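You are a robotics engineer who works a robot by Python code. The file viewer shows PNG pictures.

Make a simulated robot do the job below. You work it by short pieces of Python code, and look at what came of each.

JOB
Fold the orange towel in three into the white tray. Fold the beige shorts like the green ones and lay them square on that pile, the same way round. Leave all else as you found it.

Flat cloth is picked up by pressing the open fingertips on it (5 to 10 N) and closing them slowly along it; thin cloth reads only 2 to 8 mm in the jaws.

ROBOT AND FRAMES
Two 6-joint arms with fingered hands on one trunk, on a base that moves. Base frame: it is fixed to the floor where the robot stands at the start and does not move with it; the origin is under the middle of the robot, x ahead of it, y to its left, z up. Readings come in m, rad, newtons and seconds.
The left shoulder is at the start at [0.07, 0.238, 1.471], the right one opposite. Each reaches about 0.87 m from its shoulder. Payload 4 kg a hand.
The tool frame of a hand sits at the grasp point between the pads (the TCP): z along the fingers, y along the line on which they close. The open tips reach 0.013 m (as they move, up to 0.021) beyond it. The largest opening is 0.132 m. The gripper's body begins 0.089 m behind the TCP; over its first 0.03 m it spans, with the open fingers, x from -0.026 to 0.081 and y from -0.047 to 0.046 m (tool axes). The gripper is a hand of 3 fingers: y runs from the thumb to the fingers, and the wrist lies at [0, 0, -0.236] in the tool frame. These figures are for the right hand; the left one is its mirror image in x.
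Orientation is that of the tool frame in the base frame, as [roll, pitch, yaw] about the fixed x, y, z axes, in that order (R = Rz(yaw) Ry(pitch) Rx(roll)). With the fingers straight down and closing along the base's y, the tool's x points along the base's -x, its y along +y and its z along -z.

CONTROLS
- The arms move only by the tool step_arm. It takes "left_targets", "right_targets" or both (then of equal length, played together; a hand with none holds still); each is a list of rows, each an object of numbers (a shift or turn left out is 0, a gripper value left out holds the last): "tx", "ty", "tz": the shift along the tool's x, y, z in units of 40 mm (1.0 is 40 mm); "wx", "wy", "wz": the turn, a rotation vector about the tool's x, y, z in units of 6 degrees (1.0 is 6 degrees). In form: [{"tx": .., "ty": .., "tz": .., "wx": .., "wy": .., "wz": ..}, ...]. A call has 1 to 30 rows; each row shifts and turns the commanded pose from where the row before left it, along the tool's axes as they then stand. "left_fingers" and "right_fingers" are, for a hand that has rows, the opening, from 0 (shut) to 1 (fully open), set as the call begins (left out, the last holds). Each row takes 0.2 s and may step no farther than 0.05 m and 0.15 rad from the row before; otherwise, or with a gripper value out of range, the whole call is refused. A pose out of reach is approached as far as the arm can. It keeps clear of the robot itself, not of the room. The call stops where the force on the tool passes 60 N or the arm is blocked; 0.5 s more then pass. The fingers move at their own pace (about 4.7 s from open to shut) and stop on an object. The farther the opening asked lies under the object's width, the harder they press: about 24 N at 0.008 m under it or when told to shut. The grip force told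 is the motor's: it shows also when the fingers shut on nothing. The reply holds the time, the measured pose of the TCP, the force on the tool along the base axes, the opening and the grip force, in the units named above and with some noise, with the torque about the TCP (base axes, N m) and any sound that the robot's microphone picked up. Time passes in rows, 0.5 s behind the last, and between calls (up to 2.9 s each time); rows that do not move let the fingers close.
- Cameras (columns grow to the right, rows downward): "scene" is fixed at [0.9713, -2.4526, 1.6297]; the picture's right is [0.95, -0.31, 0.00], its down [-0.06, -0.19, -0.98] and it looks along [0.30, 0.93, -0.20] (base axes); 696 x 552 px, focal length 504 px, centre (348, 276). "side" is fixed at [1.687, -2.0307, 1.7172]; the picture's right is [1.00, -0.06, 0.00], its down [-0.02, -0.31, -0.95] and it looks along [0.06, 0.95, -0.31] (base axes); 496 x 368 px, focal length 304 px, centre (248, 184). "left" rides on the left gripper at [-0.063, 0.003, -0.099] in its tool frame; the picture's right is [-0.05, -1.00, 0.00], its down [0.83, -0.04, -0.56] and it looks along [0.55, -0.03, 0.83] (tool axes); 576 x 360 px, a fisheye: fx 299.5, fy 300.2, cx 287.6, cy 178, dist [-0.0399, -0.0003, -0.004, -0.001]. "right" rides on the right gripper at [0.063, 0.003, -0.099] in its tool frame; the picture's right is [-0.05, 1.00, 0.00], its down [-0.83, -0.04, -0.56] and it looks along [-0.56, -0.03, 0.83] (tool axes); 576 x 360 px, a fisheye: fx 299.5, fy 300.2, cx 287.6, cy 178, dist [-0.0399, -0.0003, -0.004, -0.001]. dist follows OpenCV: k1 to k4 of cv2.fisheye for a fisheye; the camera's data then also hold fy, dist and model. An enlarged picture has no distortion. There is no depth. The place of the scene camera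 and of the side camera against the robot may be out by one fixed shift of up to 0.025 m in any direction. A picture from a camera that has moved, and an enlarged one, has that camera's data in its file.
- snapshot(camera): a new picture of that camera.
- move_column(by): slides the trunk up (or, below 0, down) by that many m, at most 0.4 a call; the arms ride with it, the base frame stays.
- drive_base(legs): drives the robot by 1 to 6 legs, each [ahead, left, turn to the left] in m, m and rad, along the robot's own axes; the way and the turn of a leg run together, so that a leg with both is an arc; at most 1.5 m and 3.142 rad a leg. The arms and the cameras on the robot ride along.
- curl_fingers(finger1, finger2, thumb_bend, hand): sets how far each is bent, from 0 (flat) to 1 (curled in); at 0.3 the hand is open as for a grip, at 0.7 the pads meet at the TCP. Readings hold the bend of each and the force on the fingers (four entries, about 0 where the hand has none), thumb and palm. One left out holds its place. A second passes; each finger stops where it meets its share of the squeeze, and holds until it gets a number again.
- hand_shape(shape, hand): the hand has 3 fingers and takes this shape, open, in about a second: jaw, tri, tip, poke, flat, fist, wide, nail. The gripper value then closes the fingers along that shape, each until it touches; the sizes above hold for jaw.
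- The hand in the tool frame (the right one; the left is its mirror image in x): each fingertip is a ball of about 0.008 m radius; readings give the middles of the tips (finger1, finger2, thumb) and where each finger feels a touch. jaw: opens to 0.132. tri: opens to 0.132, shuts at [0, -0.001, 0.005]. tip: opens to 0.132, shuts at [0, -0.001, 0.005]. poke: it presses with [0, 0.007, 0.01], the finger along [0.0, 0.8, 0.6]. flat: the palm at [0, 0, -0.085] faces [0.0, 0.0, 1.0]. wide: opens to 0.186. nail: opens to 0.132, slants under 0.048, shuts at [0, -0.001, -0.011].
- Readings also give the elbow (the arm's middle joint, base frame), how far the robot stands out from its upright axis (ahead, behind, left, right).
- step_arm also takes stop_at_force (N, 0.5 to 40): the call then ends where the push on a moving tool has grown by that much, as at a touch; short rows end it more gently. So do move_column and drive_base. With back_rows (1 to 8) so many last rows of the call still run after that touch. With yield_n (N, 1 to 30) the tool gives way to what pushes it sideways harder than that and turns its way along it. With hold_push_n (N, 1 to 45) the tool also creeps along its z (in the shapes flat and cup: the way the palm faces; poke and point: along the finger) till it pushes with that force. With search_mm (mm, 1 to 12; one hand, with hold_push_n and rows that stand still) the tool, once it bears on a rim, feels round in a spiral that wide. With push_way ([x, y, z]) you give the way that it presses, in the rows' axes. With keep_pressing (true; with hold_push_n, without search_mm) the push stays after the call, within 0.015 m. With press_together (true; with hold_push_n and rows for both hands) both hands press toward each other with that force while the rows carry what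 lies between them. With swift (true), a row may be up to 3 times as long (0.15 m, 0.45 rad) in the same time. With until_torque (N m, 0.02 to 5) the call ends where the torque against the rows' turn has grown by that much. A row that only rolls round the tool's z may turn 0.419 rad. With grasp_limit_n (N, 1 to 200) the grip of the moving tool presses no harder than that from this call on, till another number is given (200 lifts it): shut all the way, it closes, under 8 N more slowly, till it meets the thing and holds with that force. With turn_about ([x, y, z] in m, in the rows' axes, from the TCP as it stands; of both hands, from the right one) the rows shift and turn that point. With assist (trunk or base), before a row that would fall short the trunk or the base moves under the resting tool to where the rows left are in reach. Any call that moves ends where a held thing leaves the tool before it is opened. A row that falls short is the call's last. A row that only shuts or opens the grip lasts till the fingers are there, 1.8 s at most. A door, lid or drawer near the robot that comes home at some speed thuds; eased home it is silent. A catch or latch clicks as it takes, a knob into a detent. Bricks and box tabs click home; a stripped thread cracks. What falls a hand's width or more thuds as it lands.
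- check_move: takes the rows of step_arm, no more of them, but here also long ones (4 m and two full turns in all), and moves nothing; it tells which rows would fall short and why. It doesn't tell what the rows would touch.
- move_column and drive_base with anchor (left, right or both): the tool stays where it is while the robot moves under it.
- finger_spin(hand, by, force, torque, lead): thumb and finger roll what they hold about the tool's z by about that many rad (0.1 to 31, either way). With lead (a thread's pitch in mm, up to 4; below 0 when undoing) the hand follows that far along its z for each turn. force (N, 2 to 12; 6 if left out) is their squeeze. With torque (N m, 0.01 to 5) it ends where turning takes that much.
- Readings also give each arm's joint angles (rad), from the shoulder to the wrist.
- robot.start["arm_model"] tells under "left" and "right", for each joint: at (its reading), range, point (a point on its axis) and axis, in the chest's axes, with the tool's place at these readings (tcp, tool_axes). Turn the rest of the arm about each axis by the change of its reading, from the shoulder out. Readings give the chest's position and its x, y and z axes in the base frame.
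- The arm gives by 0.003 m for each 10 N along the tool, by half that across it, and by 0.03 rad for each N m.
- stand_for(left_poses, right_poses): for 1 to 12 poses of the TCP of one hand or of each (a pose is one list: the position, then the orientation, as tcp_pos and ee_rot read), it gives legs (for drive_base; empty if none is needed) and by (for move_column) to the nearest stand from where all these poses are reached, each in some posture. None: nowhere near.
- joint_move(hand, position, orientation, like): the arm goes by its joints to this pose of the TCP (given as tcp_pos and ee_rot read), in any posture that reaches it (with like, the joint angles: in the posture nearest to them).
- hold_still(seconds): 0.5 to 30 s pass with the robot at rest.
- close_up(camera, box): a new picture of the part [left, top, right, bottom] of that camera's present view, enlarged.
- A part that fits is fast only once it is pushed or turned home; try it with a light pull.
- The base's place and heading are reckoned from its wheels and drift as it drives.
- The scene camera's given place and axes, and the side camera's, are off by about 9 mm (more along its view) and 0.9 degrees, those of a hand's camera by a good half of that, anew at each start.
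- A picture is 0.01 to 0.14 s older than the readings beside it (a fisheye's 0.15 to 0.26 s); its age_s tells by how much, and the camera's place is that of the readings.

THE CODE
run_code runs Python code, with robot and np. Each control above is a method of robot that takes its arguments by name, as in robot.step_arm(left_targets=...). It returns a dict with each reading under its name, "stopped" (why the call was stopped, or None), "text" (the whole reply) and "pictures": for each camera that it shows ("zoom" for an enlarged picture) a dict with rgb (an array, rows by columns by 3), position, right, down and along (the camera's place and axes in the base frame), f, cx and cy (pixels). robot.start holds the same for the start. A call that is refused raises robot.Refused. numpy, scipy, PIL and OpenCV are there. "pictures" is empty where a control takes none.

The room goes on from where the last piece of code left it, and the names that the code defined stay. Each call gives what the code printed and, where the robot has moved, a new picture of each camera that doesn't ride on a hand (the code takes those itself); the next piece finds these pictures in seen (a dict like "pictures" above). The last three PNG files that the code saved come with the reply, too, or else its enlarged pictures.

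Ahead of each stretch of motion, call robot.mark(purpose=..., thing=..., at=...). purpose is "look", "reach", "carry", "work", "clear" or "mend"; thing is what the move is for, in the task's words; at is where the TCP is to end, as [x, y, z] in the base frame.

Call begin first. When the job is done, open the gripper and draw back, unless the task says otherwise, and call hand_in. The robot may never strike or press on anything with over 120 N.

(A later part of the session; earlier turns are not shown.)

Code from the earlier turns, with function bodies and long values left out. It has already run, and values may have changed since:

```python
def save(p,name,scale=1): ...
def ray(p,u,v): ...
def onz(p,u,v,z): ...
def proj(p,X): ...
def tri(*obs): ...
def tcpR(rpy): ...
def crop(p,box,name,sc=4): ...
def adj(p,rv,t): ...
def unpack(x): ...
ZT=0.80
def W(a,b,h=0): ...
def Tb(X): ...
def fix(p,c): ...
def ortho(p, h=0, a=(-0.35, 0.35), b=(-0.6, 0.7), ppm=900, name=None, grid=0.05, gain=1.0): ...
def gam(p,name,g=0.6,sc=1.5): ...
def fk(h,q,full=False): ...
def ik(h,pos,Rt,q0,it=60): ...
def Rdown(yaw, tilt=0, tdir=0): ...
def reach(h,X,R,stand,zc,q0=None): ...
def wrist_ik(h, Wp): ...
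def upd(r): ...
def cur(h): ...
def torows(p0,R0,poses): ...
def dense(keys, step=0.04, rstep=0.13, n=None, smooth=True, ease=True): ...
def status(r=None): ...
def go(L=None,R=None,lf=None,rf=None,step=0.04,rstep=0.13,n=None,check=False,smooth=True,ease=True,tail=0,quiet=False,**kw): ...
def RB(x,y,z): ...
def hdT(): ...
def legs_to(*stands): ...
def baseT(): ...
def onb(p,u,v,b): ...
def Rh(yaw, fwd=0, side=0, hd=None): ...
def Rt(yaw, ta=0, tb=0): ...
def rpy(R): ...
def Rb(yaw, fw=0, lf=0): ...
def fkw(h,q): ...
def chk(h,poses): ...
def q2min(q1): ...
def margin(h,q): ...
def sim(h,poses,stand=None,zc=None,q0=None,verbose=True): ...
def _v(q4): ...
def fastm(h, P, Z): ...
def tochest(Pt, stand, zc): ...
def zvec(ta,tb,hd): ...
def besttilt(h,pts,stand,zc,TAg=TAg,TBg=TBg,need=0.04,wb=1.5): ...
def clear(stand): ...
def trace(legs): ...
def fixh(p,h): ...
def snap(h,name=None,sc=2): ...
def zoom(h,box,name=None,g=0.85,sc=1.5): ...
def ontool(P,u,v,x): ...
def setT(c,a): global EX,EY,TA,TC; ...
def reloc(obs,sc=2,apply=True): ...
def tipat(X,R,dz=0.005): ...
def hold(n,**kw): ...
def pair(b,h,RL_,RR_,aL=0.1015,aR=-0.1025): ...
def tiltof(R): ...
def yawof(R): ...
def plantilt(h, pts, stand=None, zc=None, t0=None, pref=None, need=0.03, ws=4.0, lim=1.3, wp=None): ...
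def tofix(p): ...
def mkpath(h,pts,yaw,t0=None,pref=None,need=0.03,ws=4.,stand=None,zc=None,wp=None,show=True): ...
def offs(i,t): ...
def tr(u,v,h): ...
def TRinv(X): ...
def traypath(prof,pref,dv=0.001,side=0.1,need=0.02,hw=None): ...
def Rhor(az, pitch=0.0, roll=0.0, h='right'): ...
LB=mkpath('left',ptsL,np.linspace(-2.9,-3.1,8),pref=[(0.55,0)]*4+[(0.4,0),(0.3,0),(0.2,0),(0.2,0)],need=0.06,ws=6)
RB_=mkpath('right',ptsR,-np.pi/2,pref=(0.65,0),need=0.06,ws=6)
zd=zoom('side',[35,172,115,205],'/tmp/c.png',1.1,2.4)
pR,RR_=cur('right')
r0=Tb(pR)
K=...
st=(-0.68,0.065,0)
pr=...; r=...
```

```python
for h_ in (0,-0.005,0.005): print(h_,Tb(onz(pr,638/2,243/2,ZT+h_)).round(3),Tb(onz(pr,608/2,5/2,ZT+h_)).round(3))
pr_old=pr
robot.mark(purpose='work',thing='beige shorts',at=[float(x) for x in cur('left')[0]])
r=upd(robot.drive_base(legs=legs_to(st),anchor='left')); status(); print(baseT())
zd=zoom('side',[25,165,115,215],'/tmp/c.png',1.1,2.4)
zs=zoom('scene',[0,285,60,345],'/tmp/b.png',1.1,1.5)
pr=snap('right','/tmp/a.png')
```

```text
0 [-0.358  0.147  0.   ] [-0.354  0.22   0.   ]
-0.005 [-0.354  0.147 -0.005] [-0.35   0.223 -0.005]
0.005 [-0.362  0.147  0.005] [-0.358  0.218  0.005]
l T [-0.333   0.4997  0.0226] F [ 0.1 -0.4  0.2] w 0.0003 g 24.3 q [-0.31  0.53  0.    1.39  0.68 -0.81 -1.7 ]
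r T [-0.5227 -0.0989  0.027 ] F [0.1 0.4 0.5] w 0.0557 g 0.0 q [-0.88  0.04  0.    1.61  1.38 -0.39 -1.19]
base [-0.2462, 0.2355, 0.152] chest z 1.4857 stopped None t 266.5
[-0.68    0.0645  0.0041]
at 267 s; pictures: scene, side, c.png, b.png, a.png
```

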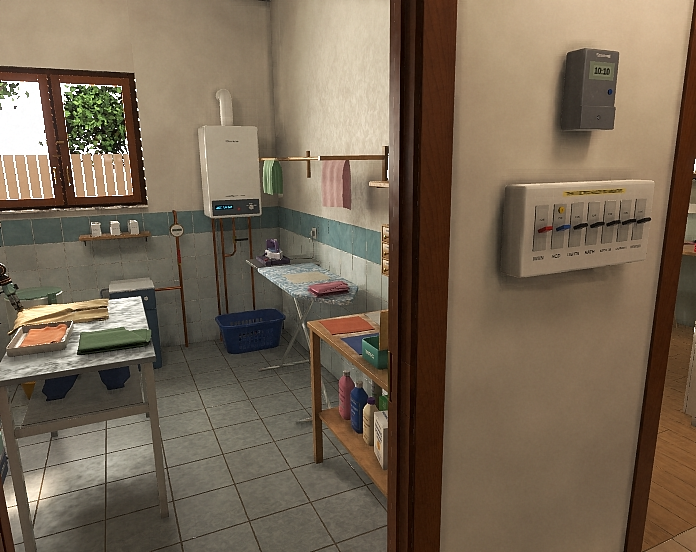

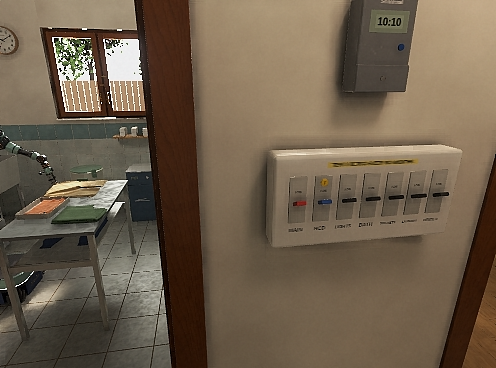

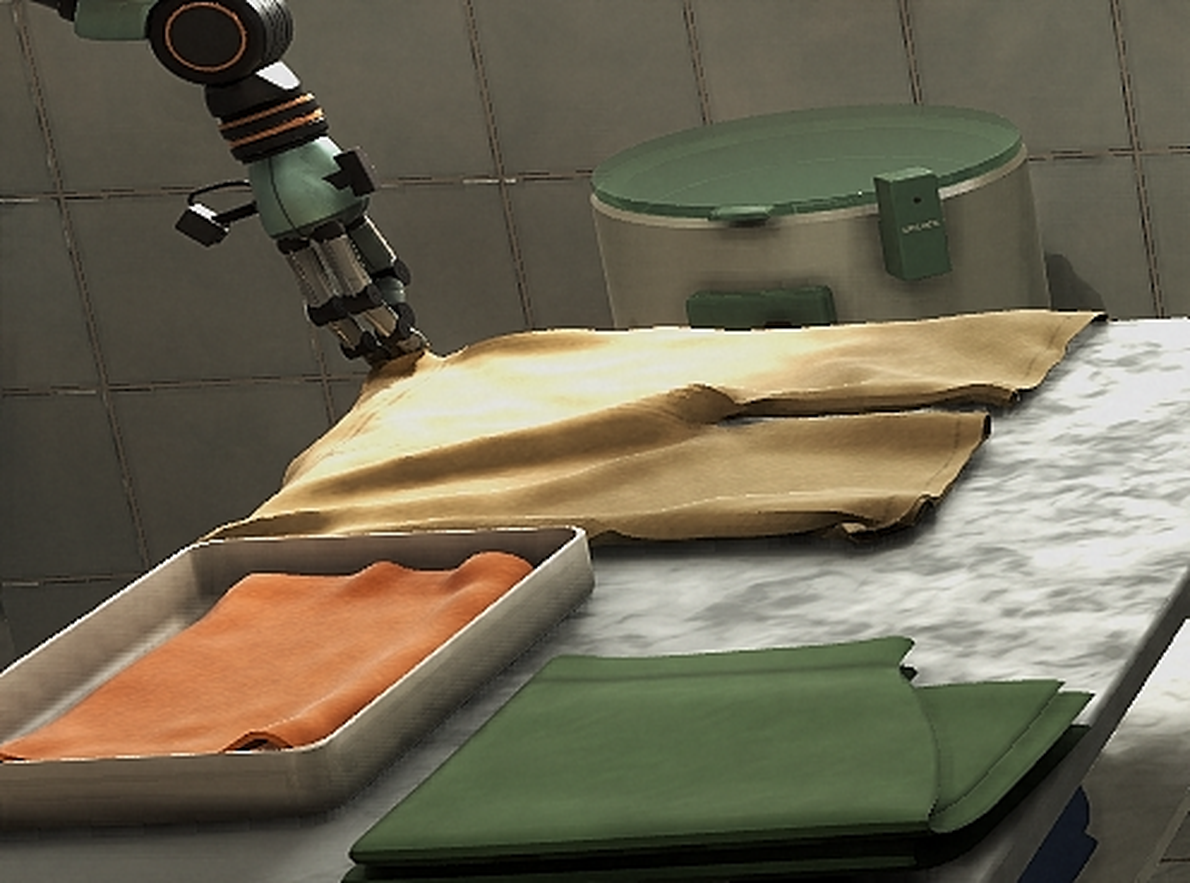

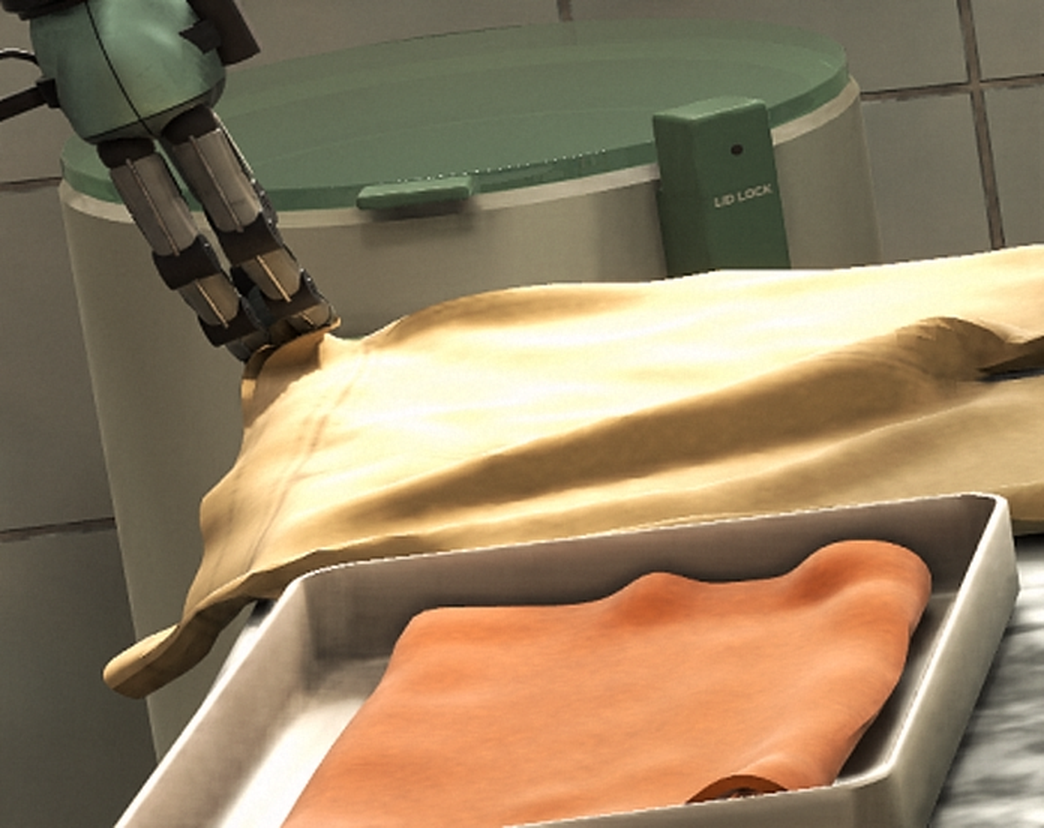

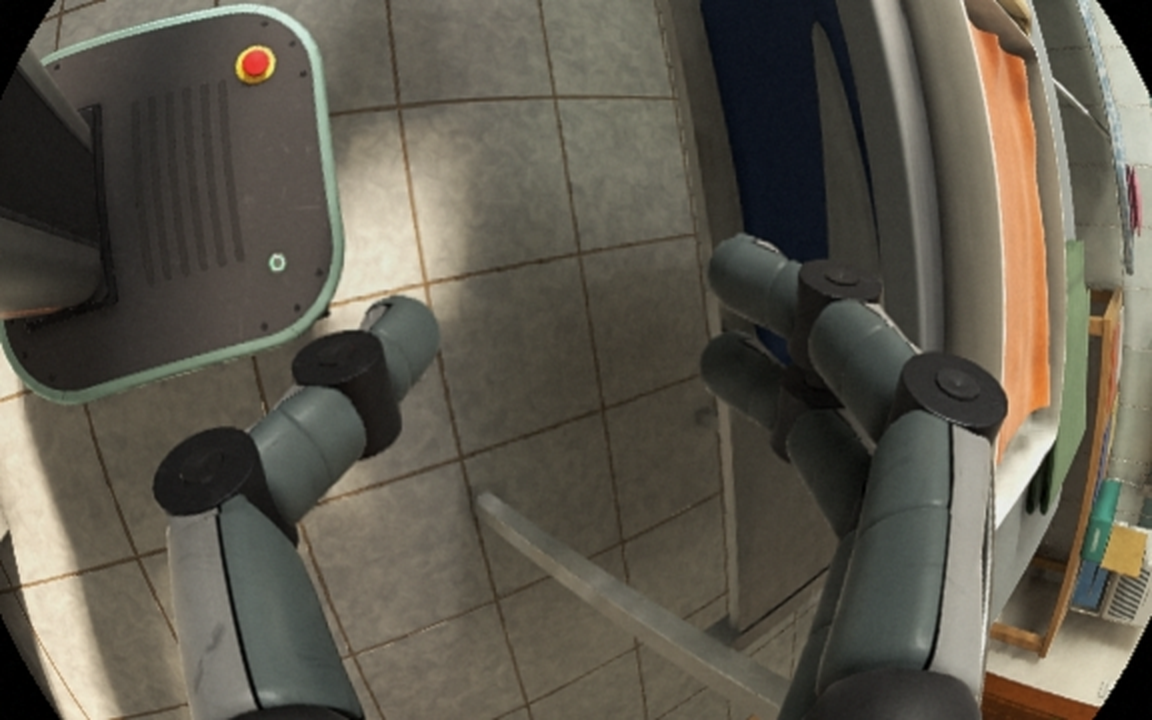

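```python
cb=0.336; th=np.radians([25,50,75,100,125,145])
ptsL=[(-0.331,cb+0.162*np.cos(t),0.012+0.150*np.sin(t)) for t in th]
LC=mkpath('left',ptsL,-3.1,pref=[(0.25,0.1),(0.25,0.1),(0.25,0),(0.25,0),(0.25,0),(0.25,0)],need=0.05,ws=6)
sim('left',LC)
r=go(LC,check=True,step=0.02)
if 'fall short' not in r['text']:
    robot.mark(purpose='work',thing='beige shorts',at=[float(x) for x in W(-0.333,0.178,0.02)])
    r=go(LC,step=0.02,rstep=0.06)
zd=zoom('side',[15,155,115,215],'/tmp/c.png',1.1,2.4)
zs=zoom('scene',[0,265,120,345],'/tmp/b.png',1.1,1.6)
pl=snap('left','/tmp/a.png')
```

```text
left [(0.25, -0.05), (0.25, -0.05), (0.25, -0.1), (0.25, -0.15), (0.25, -0.25), (0.25, -0.35)] [0.6, 0.62, 0.46, 0.36, 0.14, 0.07]
l [-0.33  0.48  0.08] e 0.000 q [-0.38  0.62  0.    1.63  0.66 -0.99 -1.52] m 0.74 j3 elbow [-0.68  0.49  0.43]
l [-0.33  0.44  0.13] e 0.000 q [-0.44  0.63  0.    1.88  0.58 -1.14 -1.35] m 0.48 j3 elbow [-0.69  0.49  0.44]
l [-0.33  0.38  0.16] e 0.000 q [-0.43  0.5   0.    2.03  0.5  -1.29 -1.32] m 0.33 j3 elbow [-0.7   0.46  0.42]
l [-0.33  0.31  0.16] e 0.000 q [-0.4   0.21  0.    2.08  0.32 -1.41 -1.43] m 0.28 j3 elbow [-0.71  0.37  0.38]
l [-0.33  0.24  0.13] e 0.000 q [-0.39 -0.    0.    2.    0.25 -1.36 -1.56] m 0.15 j1 elbow [-0.71  0.3   0.38]
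l [-0.33  0.2   0.1 ] e 0.000 q [-0.37 -0.07  0.    1.84  0.31 -1.24 -1.63] m 0.08 j1 elbow [-0.7   0.28  0.37]
21 rows: every row is in reach
left fingertips at the last pose, as now bent (base frame): [[0.07, 0.421, 0.891], [0.092, 0.43, 0.897], [0.08, 0.436, 0.891]]
left err [ 1.8  1.1 -0.2] rot 0.004
l T [-0.329   0.2041  0.0978] F [-0.3  0.3  0. ] w 0.0003 g 23.5 q [-0.36 -0.08  0.    1.83  0.3  -1.23 -1.63]
r T [-0.5222 -0.0992  0.0268] F [0.  0.4 0.4] w 0.0557 g 0.1 q [-0.88  0.04  0.    1.61  1.38 -0.39 -1.19]
base [-0.2461, 0.2357, 0.152] chest z 1.4857 stopped None t 272.4
at 273 s; pictures: scene, side, c.png, b.png, a.png
```

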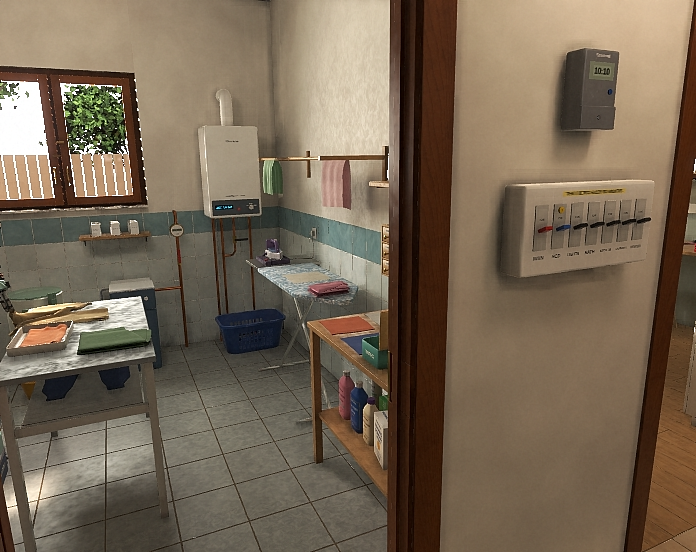

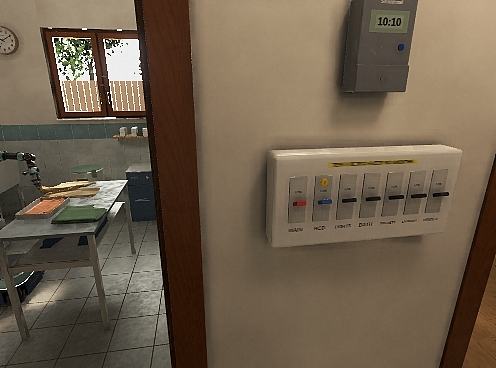

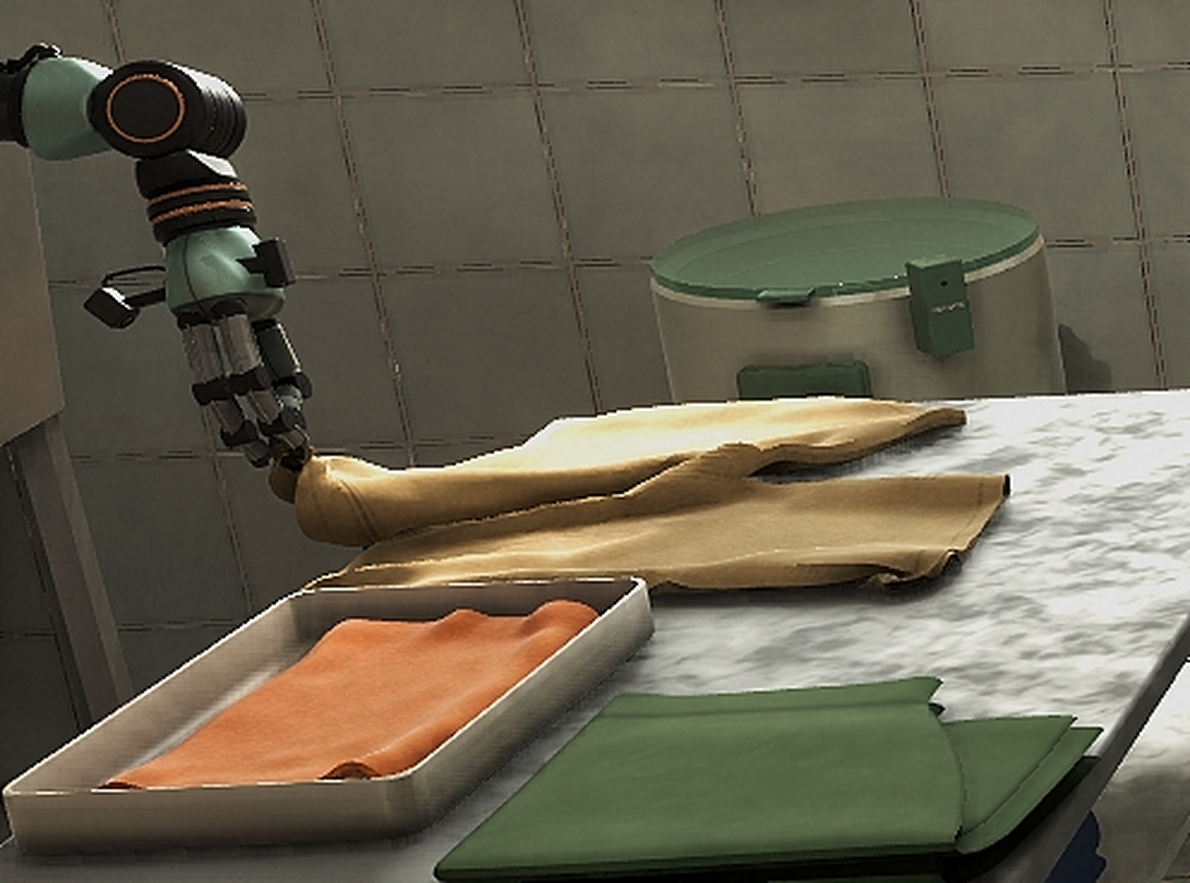

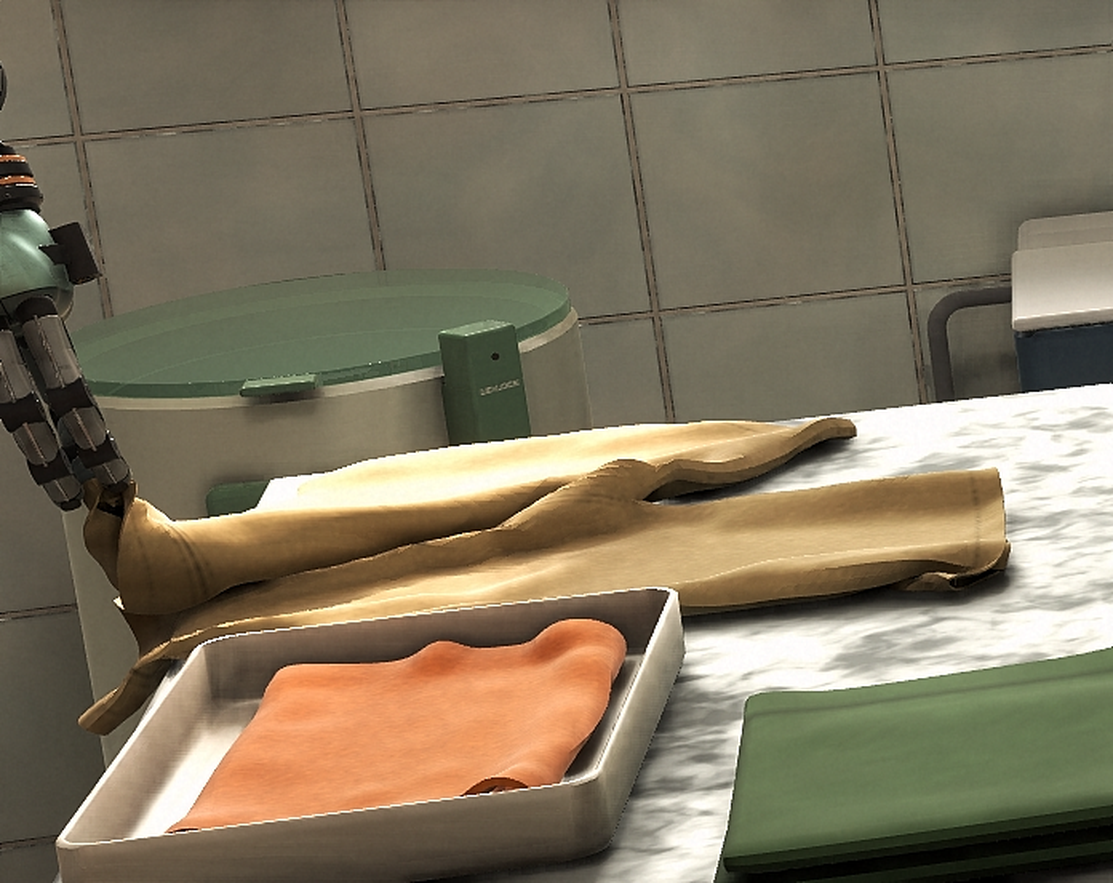

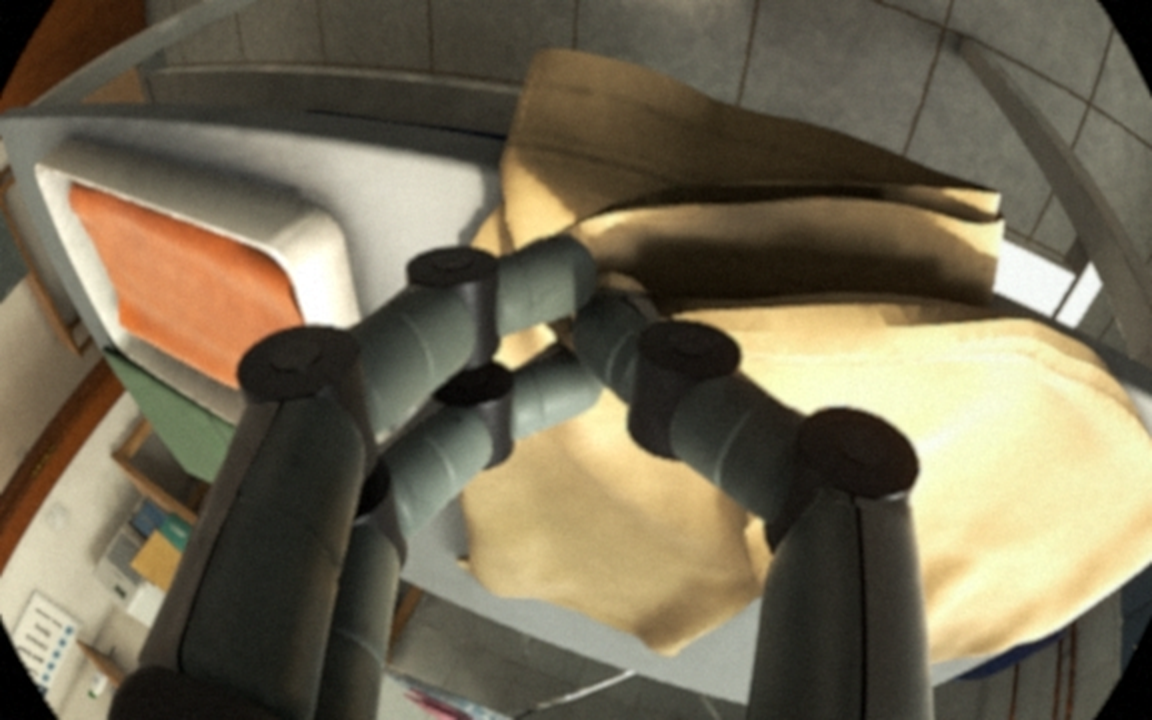

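```python
ortho(tofix(zd),h=0.01,a=(-0.42,0.25),b=(0.0,0.7),ppm=1300,name='/tmp/a.png',gain=0.9)
ortho(pl,h=0.01,a=(-0.42,0.25),b=(0.0,0.7),ppm=1300,name='/tmp/b.png',gain=0.9)
zl=zoom('left',[230,0,576,250],'/tmp/c.png',1.3,2.0)
```

```text
at 273 s; pictures: a.png, b.png, c.png
```

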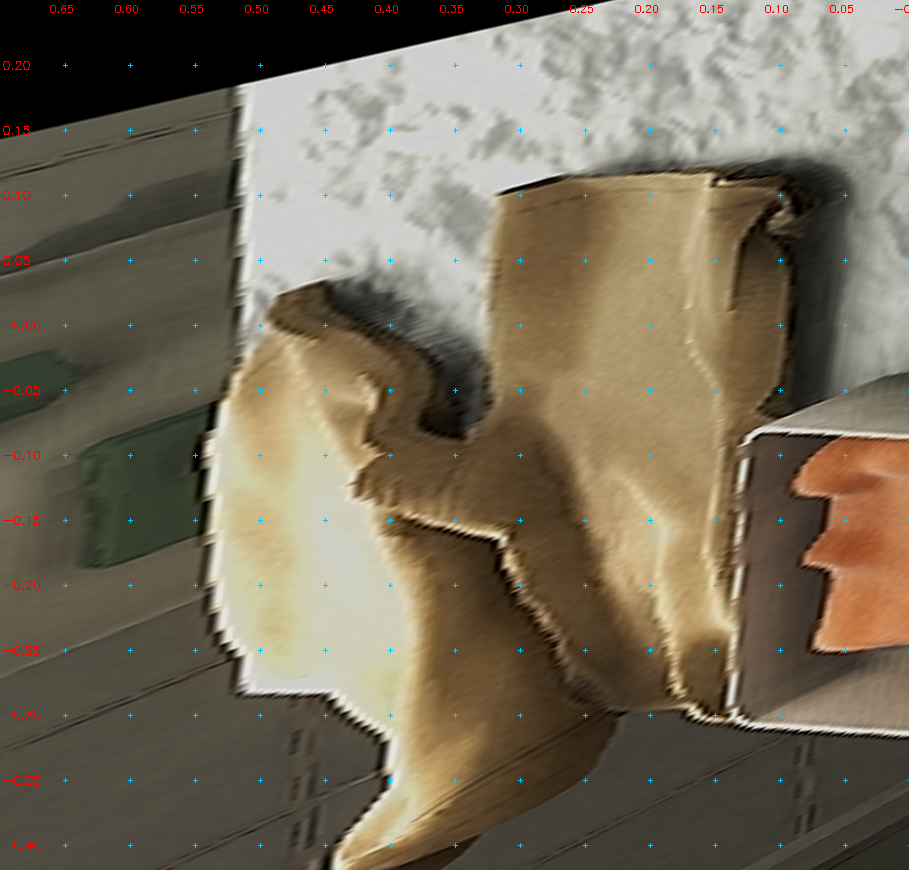

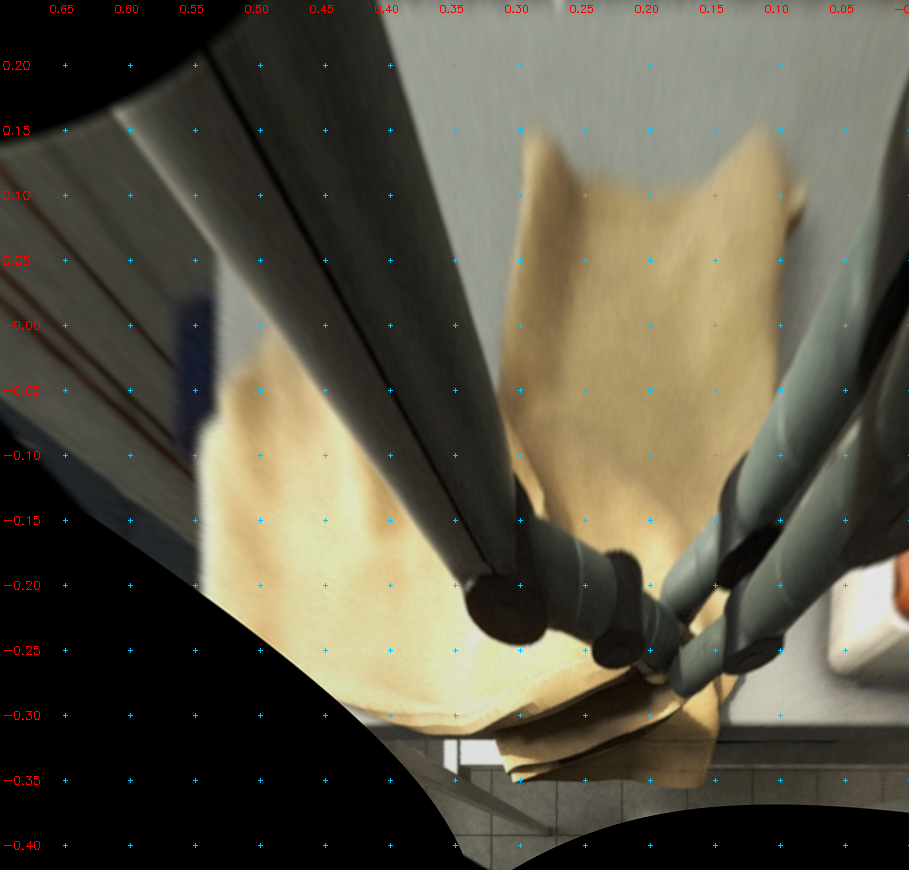

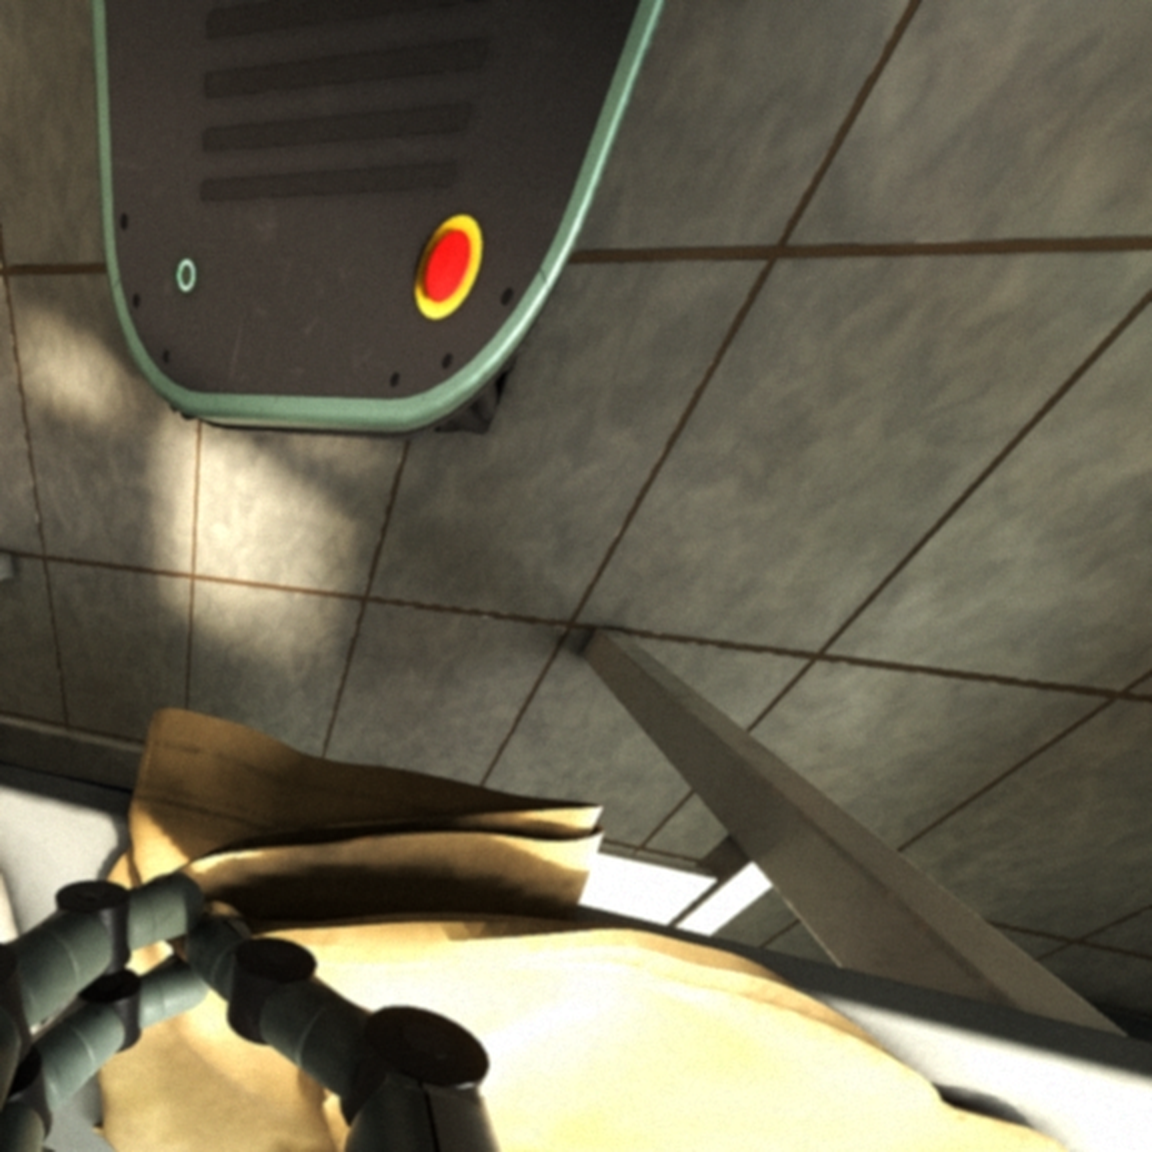

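```python
ptsL=[(-0.331,0.185,0.055),(-0.333,0.179,0.018)]
LD=mkpath('left',ptsL,-3.1,pref=(0.25,0),need=0.04,ws=6)
r=go(LD,check=True,step=0.02)
if 'fall short' not in r['text']:
    robot.mark(purpose='work',thing='beige shorts',at=[float(x) for x in LD[-1][0]])
    r=go(LD,step=0.018,rstep=0.06)
zs=zoom('scene',[0,275,70,345],'/tmp/b.png',1.1,1.6)
zd=zoom('side',[15,155,115,215],'/tmp/c.png',1.1,2.4)
pl=snap('left','/tmp/a.png')
```

```text
left [(0.25, -0.4), (0.25, -0.4)] [0.06, 0.06]
6 rows: every row is in reach
left fingertips at the last pose, as now bent (base frame): [[0.07, 0.396, 0.812], [0.092, 0.404, 0.817], [0.079, 0.41, 0.81]]
left err [-0.1 -0.1 -0.1] rot 0.001
l T [-0.3331  0.179   0.0179] F [0.4 0.9 1.1] w 0.0003 g 24.0 q [-0.29 -0.09  0.    1.48  0.38 -0.99 -1.75]
r T [-0.5222 -0.0991  0.0268] F [0.  0.4 0.3] w 0.0557 g 0.0 q [-0.88  0.04  0.    1.61  1.38 -0.39 -1.19]
base [-0.2461, 0.2357, 0.152] chest z 1.4857 stopped None t 274.5
at 275 s; pictures: scene, side, b.png, c.png, a.png
```

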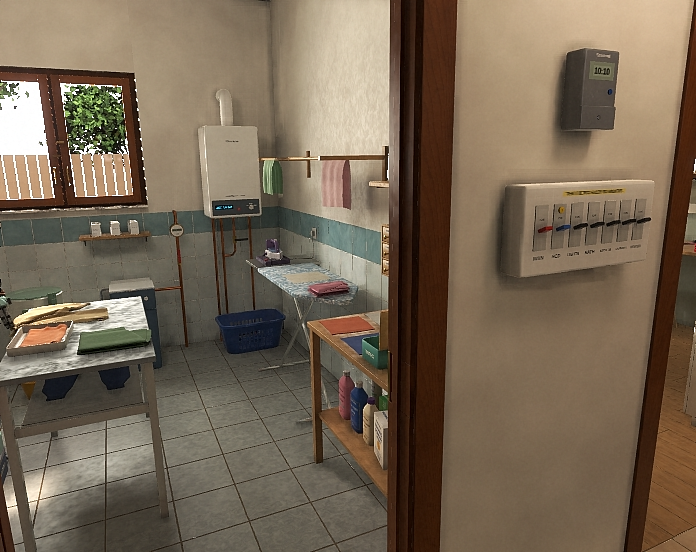

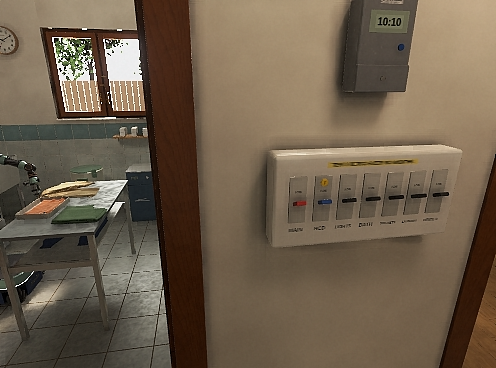

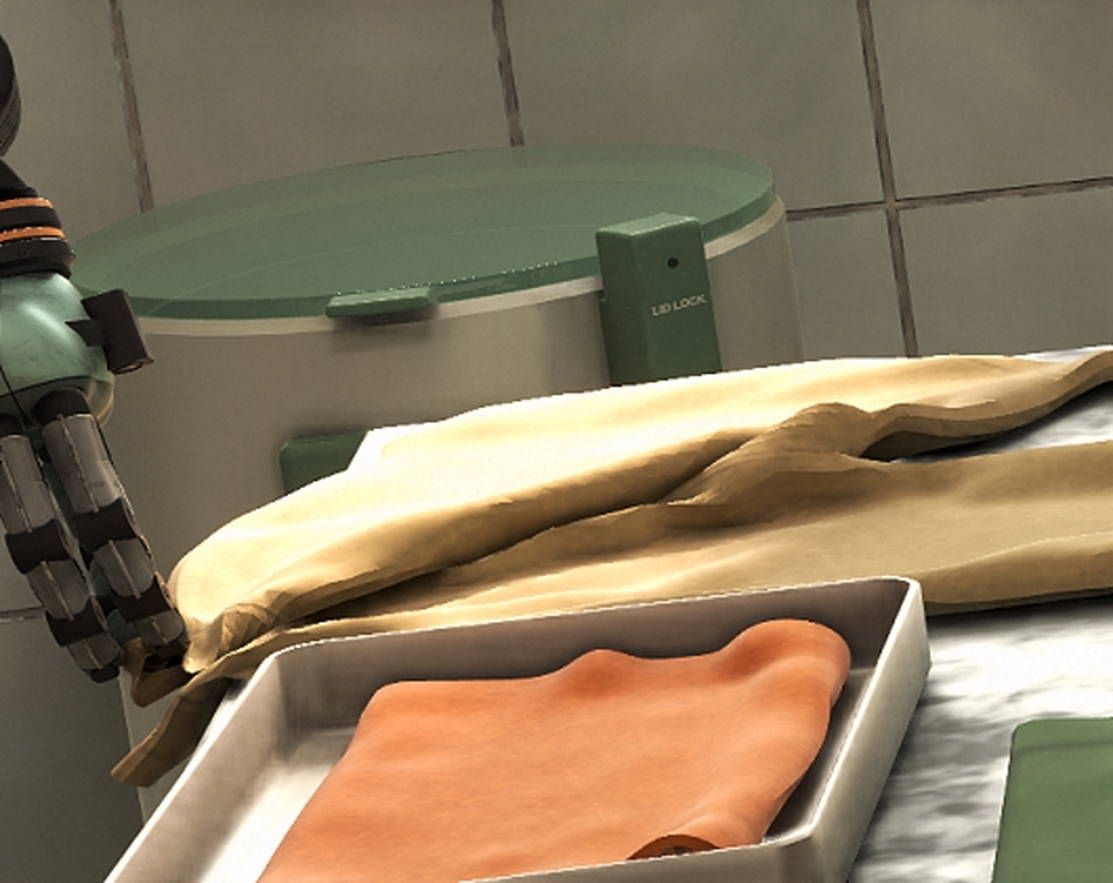

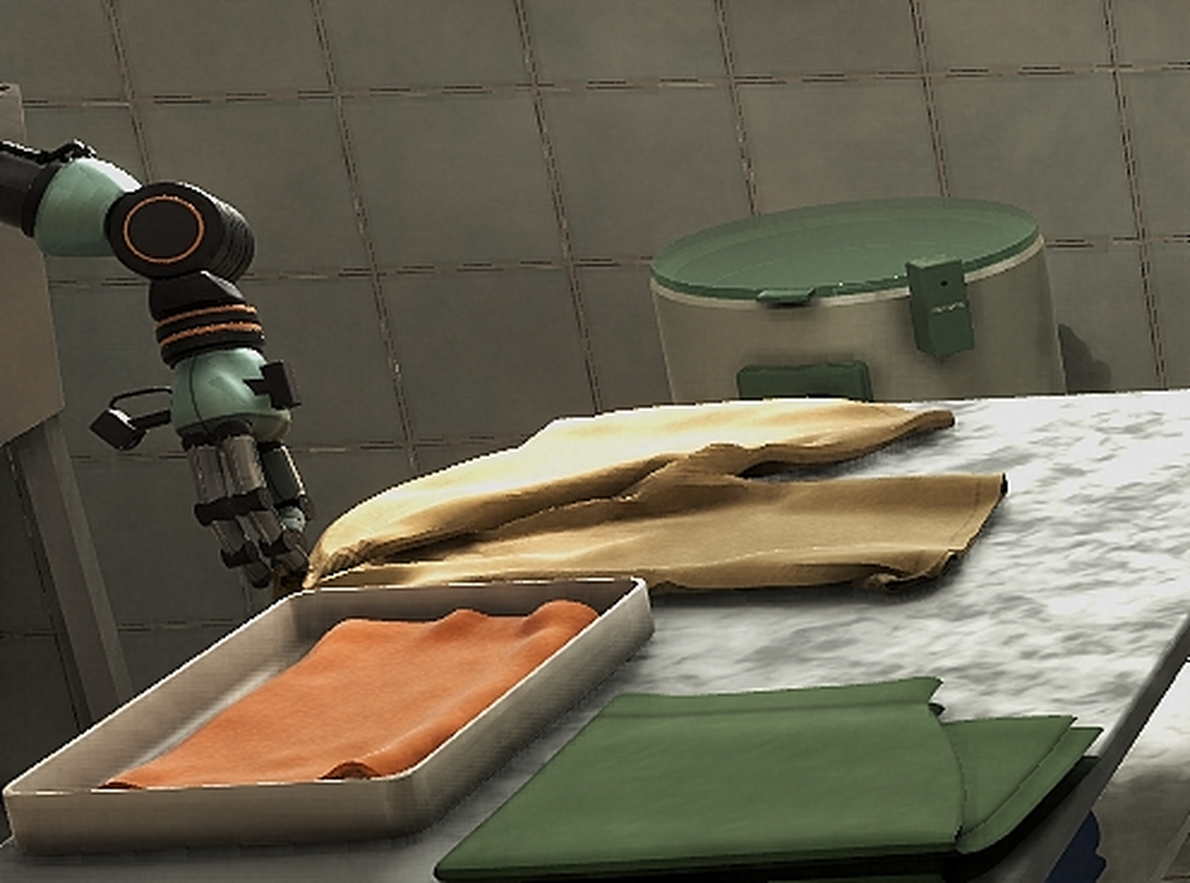

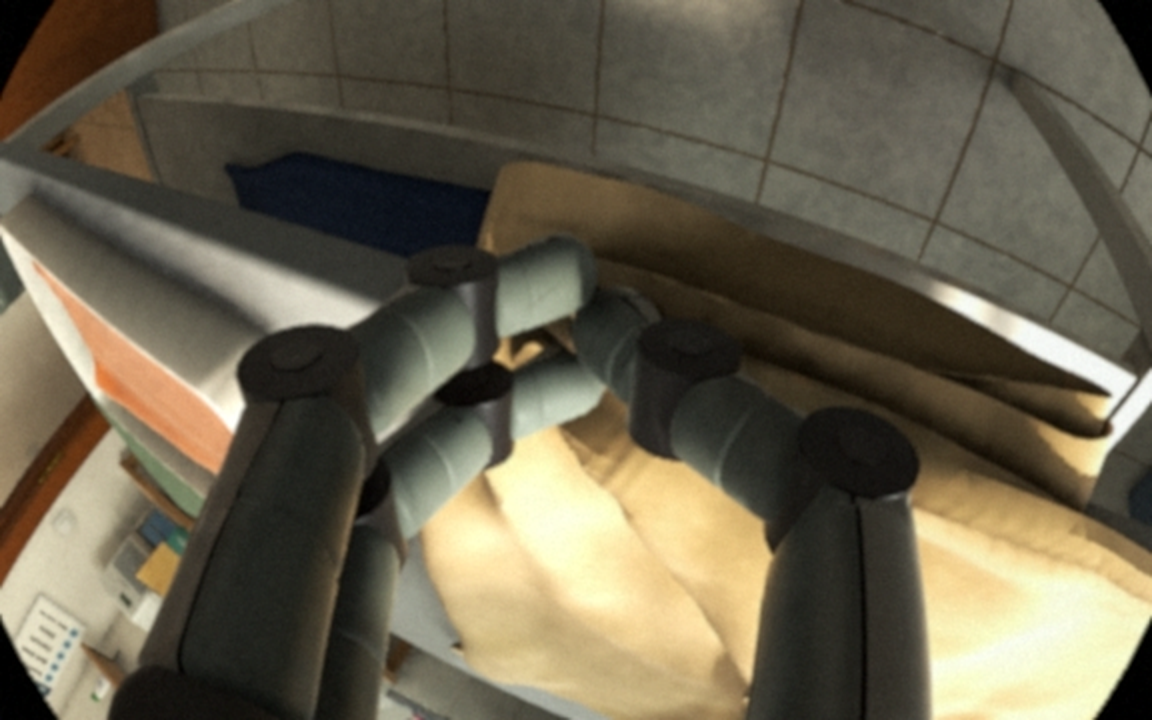

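```python
pL,RL=cur('left'); l0=Tb(pL)
K=[(W(-0.340,0.195,0.06),RL),(W(-0.335,0.27,0.16),Rt(-3.1,0.15,-0.15)),(W(-0.30,0.42,0.22),Rt(-3.1,0.05,0.1))]
sim('left',K)
r=go(K,check=True)
if 'fall short' not in r['text']:
    robot.mark(purpose='clear',thing='beige shorts',at=[float(x) for x in K[0][0]])
    r=hold(5,hands=('left',),left_fingers=0.36)
    robot.mark(purpose='mend',thing='beige shorts',at=[float(x) for x in K[-1][0]])
    r=go(K,step=0.03)
pl=snap('left','/tmp/a.png')
ortho(pl,h=0.012,a=(-0.42,0.25),b=(0.0,0.75),ppm=1300,name='/tmp/b.png',gain=0.95)
zs=zoom('scene',[0,275,70,345],'/tmp/c.png',1.1,1.6)
```

```text
l [-0.34  0.2   0.06] e 0.000 q [-0.37 -0.05  0.    1.7   0.4  -1.12 -1.7 ] m 0.10 j1 elbow [-0.7   0.28  0.37]
l [-0.34  0.27  0.16] e 0.000 q [-0.33  0.02  0.    2.06  0.16 -1.58 -1.51] m 0.17 j1 elbow [-0.69  0.31  0.37]
l [-0.3   0.42  0.22] e 0.000 q [-0.13  0.46  0.    2.02  0.37 -1.81 -1.36] m 0.20 j5 elbow [-0.62  0.44  0.4 ]
10 rows: every row is in reach
left fingertips at the last pose, as now bent (base frame): [[0.066, 0.642, 1.015], [0.089, 0.649, 1.017], [0.076, 0.656, 1.018]]
left err [ 0.8  0.6 -0.6] rot 0.006
l T [-0.2991  0.4205  0.2194] F [-0.2  0.   0. ] w 0.0478 g 0.0 q [-0.13  0.45  0.    2.01  0.35 -1.82 -1.36]
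r T [-0.5219 -0.0987  0.0269] F [-0.1  0.4  0.4] w 0.0557 g 0.1 q [-0.88  0.04  0.    1.61  1.38 -0.39 -1.19]
base [-0.2461, 0.2357, 0.152] chest z 1.4857 stopped None t 280.7
at 281 s; pictures: scene, side, a.png, b.png, c.png
```

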